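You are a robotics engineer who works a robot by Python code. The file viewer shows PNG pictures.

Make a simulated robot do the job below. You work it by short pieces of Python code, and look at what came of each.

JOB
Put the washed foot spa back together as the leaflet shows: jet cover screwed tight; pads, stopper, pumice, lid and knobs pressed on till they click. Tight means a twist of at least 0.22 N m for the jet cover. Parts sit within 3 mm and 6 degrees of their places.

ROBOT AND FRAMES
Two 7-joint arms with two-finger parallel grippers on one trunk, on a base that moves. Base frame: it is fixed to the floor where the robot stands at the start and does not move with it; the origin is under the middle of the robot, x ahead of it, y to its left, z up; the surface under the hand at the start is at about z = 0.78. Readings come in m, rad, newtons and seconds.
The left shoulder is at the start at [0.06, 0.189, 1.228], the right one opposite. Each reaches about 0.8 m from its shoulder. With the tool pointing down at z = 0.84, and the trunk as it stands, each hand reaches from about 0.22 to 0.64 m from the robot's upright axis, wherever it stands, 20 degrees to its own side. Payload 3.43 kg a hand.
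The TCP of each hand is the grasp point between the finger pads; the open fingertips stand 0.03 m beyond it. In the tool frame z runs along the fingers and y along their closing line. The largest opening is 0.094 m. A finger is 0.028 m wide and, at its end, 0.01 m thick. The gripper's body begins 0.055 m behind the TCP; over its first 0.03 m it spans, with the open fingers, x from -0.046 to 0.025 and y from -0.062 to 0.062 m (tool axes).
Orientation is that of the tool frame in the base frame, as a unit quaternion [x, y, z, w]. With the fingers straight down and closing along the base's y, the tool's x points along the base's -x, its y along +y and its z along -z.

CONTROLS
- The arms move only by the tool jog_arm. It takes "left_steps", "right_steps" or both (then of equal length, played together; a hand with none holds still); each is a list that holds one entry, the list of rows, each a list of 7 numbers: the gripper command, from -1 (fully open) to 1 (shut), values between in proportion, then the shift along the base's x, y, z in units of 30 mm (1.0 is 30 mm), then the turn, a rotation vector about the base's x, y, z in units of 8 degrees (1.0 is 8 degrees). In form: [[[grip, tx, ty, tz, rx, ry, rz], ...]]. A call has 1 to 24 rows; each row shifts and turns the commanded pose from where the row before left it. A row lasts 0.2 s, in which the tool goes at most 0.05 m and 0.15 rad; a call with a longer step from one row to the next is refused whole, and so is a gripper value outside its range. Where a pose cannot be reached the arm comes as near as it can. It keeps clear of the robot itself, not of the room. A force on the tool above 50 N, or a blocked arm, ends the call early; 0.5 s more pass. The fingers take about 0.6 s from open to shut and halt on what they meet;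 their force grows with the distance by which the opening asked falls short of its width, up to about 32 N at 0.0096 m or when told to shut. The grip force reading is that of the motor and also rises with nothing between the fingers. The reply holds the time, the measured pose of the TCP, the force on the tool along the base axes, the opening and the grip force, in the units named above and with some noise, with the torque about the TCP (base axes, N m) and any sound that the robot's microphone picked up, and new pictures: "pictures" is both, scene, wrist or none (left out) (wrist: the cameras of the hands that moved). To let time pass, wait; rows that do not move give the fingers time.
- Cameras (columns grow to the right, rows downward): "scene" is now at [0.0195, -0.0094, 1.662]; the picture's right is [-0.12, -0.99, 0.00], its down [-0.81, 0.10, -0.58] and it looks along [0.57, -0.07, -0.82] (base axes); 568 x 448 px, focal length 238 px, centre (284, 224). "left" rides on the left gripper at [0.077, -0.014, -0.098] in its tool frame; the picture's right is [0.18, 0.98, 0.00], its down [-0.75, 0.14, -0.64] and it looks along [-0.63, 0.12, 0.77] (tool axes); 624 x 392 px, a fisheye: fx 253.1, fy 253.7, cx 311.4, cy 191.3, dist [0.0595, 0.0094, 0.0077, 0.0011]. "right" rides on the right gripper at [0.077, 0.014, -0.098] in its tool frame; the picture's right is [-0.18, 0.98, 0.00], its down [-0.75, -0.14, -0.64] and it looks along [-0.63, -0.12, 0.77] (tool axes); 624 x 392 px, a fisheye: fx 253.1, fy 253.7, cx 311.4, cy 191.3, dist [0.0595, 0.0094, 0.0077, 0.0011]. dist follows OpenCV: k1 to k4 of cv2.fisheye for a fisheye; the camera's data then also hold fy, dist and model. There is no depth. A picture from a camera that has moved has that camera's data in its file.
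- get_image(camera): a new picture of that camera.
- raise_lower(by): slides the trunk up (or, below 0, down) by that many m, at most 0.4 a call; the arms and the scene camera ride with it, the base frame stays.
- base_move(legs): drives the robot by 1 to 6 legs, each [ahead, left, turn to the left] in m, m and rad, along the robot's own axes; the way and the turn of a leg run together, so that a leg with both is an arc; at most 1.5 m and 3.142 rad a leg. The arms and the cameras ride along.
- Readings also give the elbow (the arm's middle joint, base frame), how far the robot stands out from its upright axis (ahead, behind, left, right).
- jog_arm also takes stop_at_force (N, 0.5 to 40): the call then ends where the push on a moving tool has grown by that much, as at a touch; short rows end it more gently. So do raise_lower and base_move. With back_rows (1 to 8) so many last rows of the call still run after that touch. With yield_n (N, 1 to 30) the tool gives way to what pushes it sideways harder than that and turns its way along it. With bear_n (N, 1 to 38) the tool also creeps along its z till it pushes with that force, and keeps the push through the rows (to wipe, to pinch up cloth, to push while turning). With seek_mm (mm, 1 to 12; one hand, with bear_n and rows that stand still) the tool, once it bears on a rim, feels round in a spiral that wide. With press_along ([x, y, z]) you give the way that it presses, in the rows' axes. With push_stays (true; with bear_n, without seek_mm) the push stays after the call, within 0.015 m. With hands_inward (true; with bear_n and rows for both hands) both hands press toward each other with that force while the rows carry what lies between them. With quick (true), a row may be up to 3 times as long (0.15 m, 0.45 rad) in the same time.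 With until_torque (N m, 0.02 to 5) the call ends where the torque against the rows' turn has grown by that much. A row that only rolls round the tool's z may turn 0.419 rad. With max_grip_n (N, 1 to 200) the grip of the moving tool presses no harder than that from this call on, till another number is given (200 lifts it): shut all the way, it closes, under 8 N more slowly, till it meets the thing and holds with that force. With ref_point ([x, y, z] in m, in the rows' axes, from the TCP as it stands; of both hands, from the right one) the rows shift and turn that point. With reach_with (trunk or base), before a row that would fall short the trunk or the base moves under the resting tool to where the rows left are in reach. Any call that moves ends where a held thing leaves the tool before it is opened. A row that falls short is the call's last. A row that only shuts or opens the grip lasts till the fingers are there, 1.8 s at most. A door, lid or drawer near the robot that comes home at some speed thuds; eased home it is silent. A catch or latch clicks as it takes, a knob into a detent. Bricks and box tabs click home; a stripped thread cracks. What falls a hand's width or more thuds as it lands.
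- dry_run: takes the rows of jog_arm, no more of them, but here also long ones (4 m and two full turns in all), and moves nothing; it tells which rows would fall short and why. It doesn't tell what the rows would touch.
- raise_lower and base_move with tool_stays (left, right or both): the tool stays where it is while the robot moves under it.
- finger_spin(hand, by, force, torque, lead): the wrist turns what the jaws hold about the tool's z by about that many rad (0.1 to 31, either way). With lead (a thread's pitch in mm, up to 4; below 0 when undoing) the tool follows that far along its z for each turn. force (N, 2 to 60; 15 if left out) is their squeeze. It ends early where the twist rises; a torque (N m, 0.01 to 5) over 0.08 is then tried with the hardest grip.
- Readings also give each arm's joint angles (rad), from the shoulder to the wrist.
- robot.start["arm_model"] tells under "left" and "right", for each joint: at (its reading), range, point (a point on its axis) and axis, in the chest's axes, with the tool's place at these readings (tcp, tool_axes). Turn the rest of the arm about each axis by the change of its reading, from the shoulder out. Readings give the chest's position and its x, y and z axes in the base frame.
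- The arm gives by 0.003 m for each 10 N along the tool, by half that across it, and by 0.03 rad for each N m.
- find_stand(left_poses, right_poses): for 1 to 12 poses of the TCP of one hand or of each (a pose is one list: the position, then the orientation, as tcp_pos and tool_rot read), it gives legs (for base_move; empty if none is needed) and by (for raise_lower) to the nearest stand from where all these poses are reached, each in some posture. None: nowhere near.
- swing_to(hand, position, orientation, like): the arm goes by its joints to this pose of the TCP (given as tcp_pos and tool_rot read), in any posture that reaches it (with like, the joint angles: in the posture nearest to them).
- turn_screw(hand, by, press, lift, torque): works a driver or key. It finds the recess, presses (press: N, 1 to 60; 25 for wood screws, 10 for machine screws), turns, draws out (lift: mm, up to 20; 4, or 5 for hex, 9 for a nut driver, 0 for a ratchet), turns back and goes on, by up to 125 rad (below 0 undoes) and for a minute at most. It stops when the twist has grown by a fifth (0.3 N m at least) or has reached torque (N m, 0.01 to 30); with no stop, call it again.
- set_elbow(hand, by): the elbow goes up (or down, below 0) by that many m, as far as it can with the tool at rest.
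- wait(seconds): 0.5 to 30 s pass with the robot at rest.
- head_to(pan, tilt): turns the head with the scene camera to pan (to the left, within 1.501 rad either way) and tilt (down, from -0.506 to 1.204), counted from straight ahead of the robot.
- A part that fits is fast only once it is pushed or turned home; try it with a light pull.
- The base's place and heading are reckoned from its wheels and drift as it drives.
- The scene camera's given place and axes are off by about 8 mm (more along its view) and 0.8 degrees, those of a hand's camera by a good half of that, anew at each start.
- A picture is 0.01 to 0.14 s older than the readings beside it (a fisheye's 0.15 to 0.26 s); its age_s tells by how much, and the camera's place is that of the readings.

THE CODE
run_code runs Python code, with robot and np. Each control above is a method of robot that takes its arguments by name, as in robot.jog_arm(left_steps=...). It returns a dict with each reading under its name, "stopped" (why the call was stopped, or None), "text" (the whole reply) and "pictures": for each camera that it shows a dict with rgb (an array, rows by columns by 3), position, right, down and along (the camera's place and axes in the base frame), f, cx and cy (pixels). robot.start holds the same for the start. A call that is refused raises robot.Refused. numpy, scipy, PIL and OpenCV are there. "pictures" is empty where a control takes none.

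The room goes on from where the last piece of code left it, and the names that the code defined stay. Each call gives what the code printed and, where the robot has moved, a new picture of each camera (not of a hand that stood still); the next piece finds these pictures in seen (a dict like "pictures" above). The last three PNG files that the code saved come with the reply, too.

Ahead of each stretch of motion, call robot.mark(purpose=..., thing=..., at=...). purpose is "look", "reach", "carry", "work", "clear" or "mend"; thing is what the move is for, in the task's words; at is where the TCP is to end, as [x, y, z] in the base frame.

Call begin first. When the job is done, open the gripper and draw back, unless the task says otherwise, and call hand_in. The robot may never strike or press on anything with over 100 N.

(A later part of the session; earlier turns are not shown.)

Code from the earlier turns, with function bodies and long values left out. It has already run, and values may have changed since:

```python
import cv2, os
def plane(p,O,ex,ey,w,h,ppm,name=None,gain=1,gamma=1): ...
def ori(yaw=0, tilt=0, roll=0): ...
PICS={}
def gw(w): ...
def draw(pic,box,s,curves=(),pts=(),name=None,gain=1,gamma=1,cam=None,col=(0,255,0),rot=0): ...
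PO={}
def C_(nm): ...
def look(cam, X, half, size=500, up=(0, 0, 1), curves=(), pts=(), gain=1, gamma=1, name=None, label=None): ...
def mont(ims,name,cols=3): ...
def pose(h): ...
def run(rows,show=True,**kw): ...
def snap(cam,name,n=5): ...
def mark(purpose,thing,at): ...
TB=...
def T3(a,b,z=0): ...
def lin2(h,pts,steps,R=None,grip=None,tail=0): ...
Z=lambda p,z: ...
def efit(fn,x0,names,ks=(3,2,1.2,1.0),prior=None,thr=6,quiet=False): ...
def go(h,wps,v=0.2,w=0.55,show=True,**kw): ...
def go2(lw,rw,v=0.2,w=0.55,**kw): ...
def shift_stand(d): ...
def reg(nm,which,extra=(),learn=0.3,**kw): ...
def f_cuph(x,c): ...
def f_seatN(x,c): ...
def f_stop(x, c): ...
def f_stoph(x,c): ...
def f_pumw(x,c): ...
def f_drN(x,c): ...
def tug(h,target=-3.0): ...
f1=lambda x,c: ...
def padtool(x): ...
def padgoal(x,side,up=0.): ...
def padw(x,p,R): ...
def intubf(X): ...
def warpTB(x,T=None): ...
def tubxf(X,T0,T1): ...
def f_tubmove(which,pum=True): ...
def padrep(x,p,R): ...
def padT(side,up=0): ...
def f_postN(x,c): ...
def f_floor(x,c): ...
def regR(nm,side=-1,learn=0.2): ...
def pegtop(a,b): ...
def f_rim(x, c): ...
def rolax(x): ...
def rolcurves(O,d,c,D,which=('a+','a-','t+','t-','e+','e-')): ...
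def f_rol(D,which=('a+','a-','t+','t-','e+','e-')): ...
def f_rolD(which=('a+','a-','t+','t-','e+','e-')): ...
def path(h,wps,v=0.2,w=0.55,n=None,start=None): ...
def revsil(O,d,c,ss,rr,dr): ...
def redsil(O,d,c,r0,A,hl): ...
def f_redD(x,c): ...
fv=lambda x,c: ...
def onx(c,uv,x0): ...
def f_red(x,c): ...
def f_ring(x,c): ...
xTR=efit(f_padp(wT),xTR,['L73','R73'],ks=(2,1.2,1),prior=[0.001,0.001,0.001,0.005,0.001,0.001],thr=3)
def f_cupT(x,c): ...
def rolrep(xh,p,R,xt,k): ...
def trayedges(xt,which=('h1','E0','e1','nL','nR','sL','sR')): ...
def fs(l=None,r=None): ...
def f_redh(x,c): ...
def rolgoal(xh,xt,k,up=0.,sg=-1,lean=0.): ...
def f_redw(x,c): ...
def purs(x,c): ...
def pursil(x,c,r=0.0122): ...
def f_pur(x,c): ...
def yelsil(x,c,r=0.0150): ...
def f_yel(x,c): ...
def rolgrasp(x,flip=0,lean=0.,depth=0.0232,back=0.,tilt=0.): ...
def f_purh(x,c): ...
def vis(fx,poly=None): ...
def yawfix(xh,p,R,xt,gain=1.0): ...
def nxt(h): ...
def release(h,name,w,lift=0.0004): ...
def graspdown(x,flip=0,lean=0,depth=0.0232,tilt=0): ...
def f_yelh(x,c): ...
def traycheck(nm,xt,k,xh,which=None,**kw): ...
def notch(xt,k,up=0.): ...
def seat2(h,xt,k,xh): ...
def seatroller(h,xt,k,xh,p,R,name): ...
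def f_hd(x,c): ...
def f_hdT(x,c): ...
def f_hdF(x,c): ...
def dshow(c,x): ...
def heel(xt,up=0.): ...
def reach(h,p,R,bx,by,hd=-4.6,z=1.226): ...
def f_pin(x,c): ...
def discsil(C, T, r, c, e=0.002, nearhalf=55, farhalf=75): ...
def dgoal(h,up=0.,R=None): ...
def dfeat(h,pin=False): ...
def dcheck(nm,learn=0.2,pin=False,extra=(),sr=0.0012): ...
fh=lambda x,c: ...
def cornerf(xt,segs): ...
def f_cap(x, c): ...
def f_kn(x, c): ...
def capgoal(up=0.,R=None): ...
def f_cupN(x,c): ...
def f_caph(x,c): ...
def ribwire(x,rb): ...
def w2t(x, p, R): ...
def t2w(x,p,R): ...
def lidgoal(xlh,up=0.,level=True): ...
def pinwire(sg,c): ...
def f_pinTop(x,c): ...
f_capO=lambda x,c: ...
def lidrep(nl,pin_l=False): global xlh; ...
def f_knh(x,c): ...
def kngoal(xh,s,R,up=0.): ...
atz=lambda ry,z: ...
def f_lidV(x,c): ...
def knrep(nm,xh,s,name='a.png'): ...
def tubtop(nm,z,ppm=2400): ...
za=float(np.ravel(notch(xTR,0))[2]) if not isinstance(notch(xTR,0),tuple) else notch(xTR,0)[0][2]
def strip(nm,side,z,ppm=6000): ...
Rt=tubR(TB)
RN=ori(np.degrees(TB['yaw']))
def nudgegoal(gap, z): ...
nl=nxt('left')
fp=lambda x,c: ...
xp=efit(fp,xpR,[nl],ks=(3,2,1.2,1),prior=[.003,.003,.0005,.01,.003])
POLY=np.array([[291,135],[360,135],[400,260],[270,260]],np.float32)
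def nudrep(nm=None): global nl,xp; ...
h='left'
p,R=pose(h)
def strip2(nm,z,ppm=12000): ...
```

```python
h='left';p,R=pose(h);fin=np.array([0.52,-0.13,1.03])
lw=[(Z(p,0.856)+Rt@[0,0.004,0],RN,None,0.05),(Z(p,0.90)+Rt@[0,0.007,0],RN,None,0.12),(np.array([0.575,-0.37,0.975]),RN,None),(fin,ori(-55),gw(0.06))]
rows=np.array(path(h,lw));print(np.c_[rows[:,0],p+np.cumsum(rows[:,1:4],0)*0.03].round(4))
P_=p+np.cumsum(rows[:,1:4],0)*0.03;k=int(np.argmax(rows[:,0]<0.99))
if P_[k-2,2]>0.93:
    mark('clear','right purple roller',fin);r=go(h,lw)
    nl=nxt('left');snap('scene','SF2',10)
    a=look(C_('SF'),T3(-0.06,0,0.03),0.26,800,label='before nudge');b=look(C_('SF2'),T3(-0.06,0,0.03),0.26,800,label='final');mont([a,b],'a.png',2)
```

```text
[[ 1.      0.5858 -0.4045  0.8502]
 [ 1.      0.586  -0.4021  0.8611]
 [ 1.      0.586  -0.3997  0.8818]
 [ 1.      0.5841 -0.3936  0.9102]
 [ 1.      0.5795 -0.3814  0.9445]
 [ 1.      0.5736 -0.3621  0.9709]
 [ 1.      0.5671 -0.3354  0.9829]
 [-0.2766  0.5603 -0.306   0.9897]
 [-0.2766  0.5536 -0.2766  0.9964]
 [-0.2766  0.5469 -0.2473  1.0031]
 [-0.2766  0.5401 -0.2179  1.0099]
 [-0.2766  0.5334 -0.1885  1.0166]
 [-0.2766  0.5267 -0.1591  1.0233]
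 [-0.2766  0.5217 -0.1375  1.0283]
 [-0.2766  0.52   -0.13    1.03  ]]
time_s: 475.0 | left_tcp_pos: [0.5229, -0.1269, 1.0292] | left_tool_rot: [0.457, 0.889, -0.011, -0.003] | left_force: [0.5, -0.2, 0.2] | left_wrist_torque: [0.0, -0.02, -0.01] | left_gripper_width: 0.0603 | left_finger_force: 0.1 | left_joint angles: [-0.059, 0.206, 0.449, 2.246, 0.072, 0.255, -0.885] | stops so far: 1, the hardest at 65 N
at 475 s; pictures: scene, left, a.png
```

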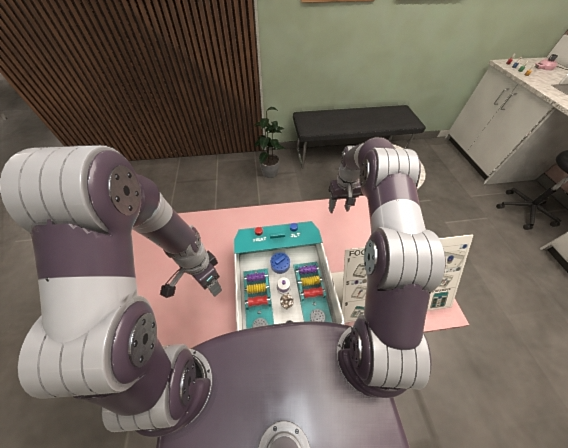

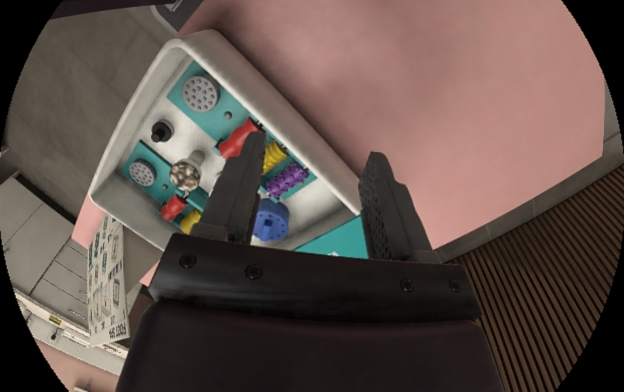

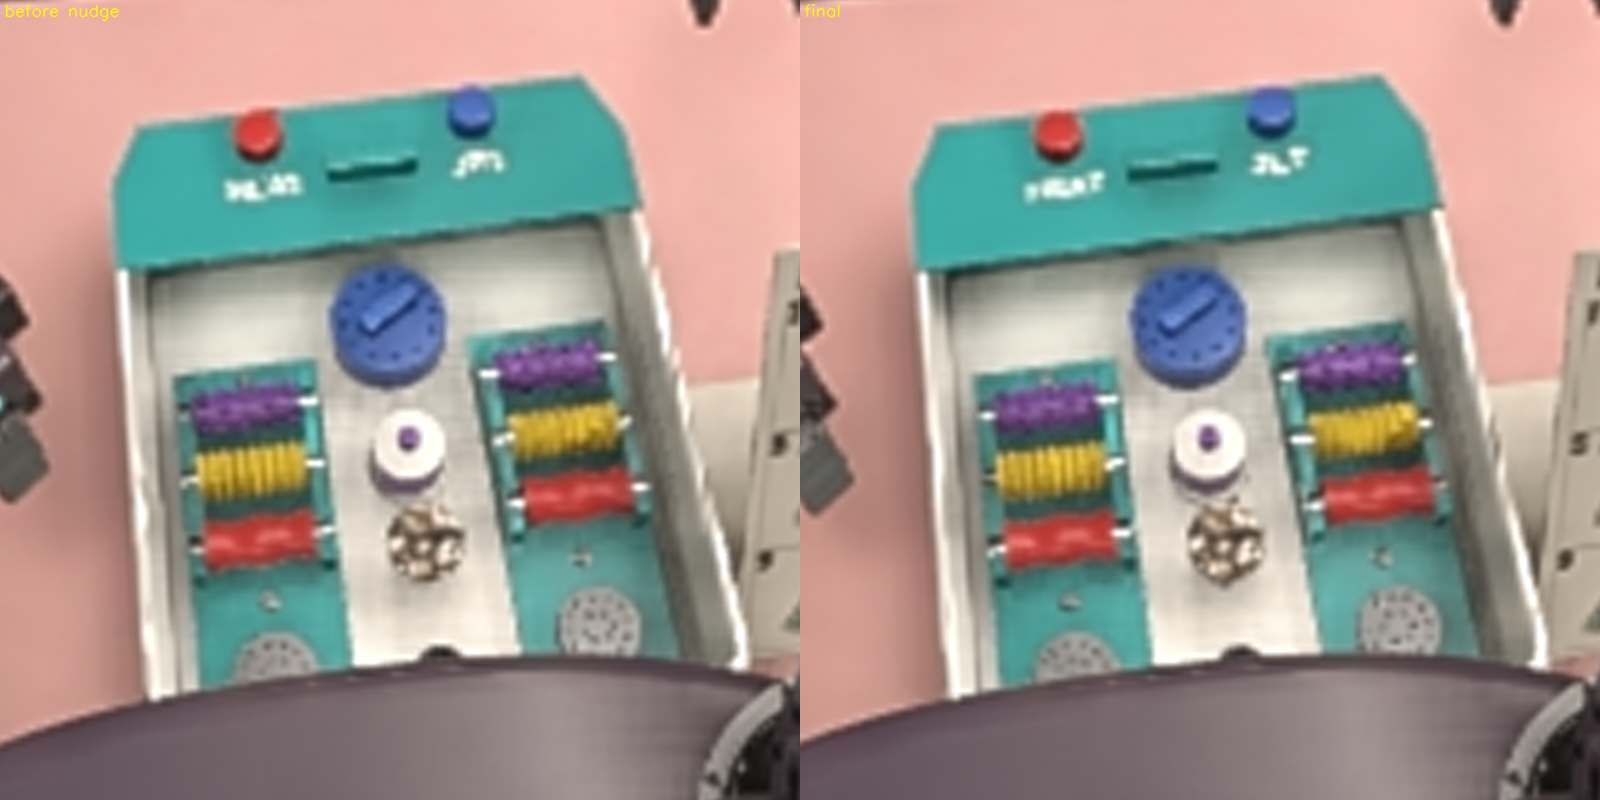

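Request:
hand_in()

```text
Handed in.
```

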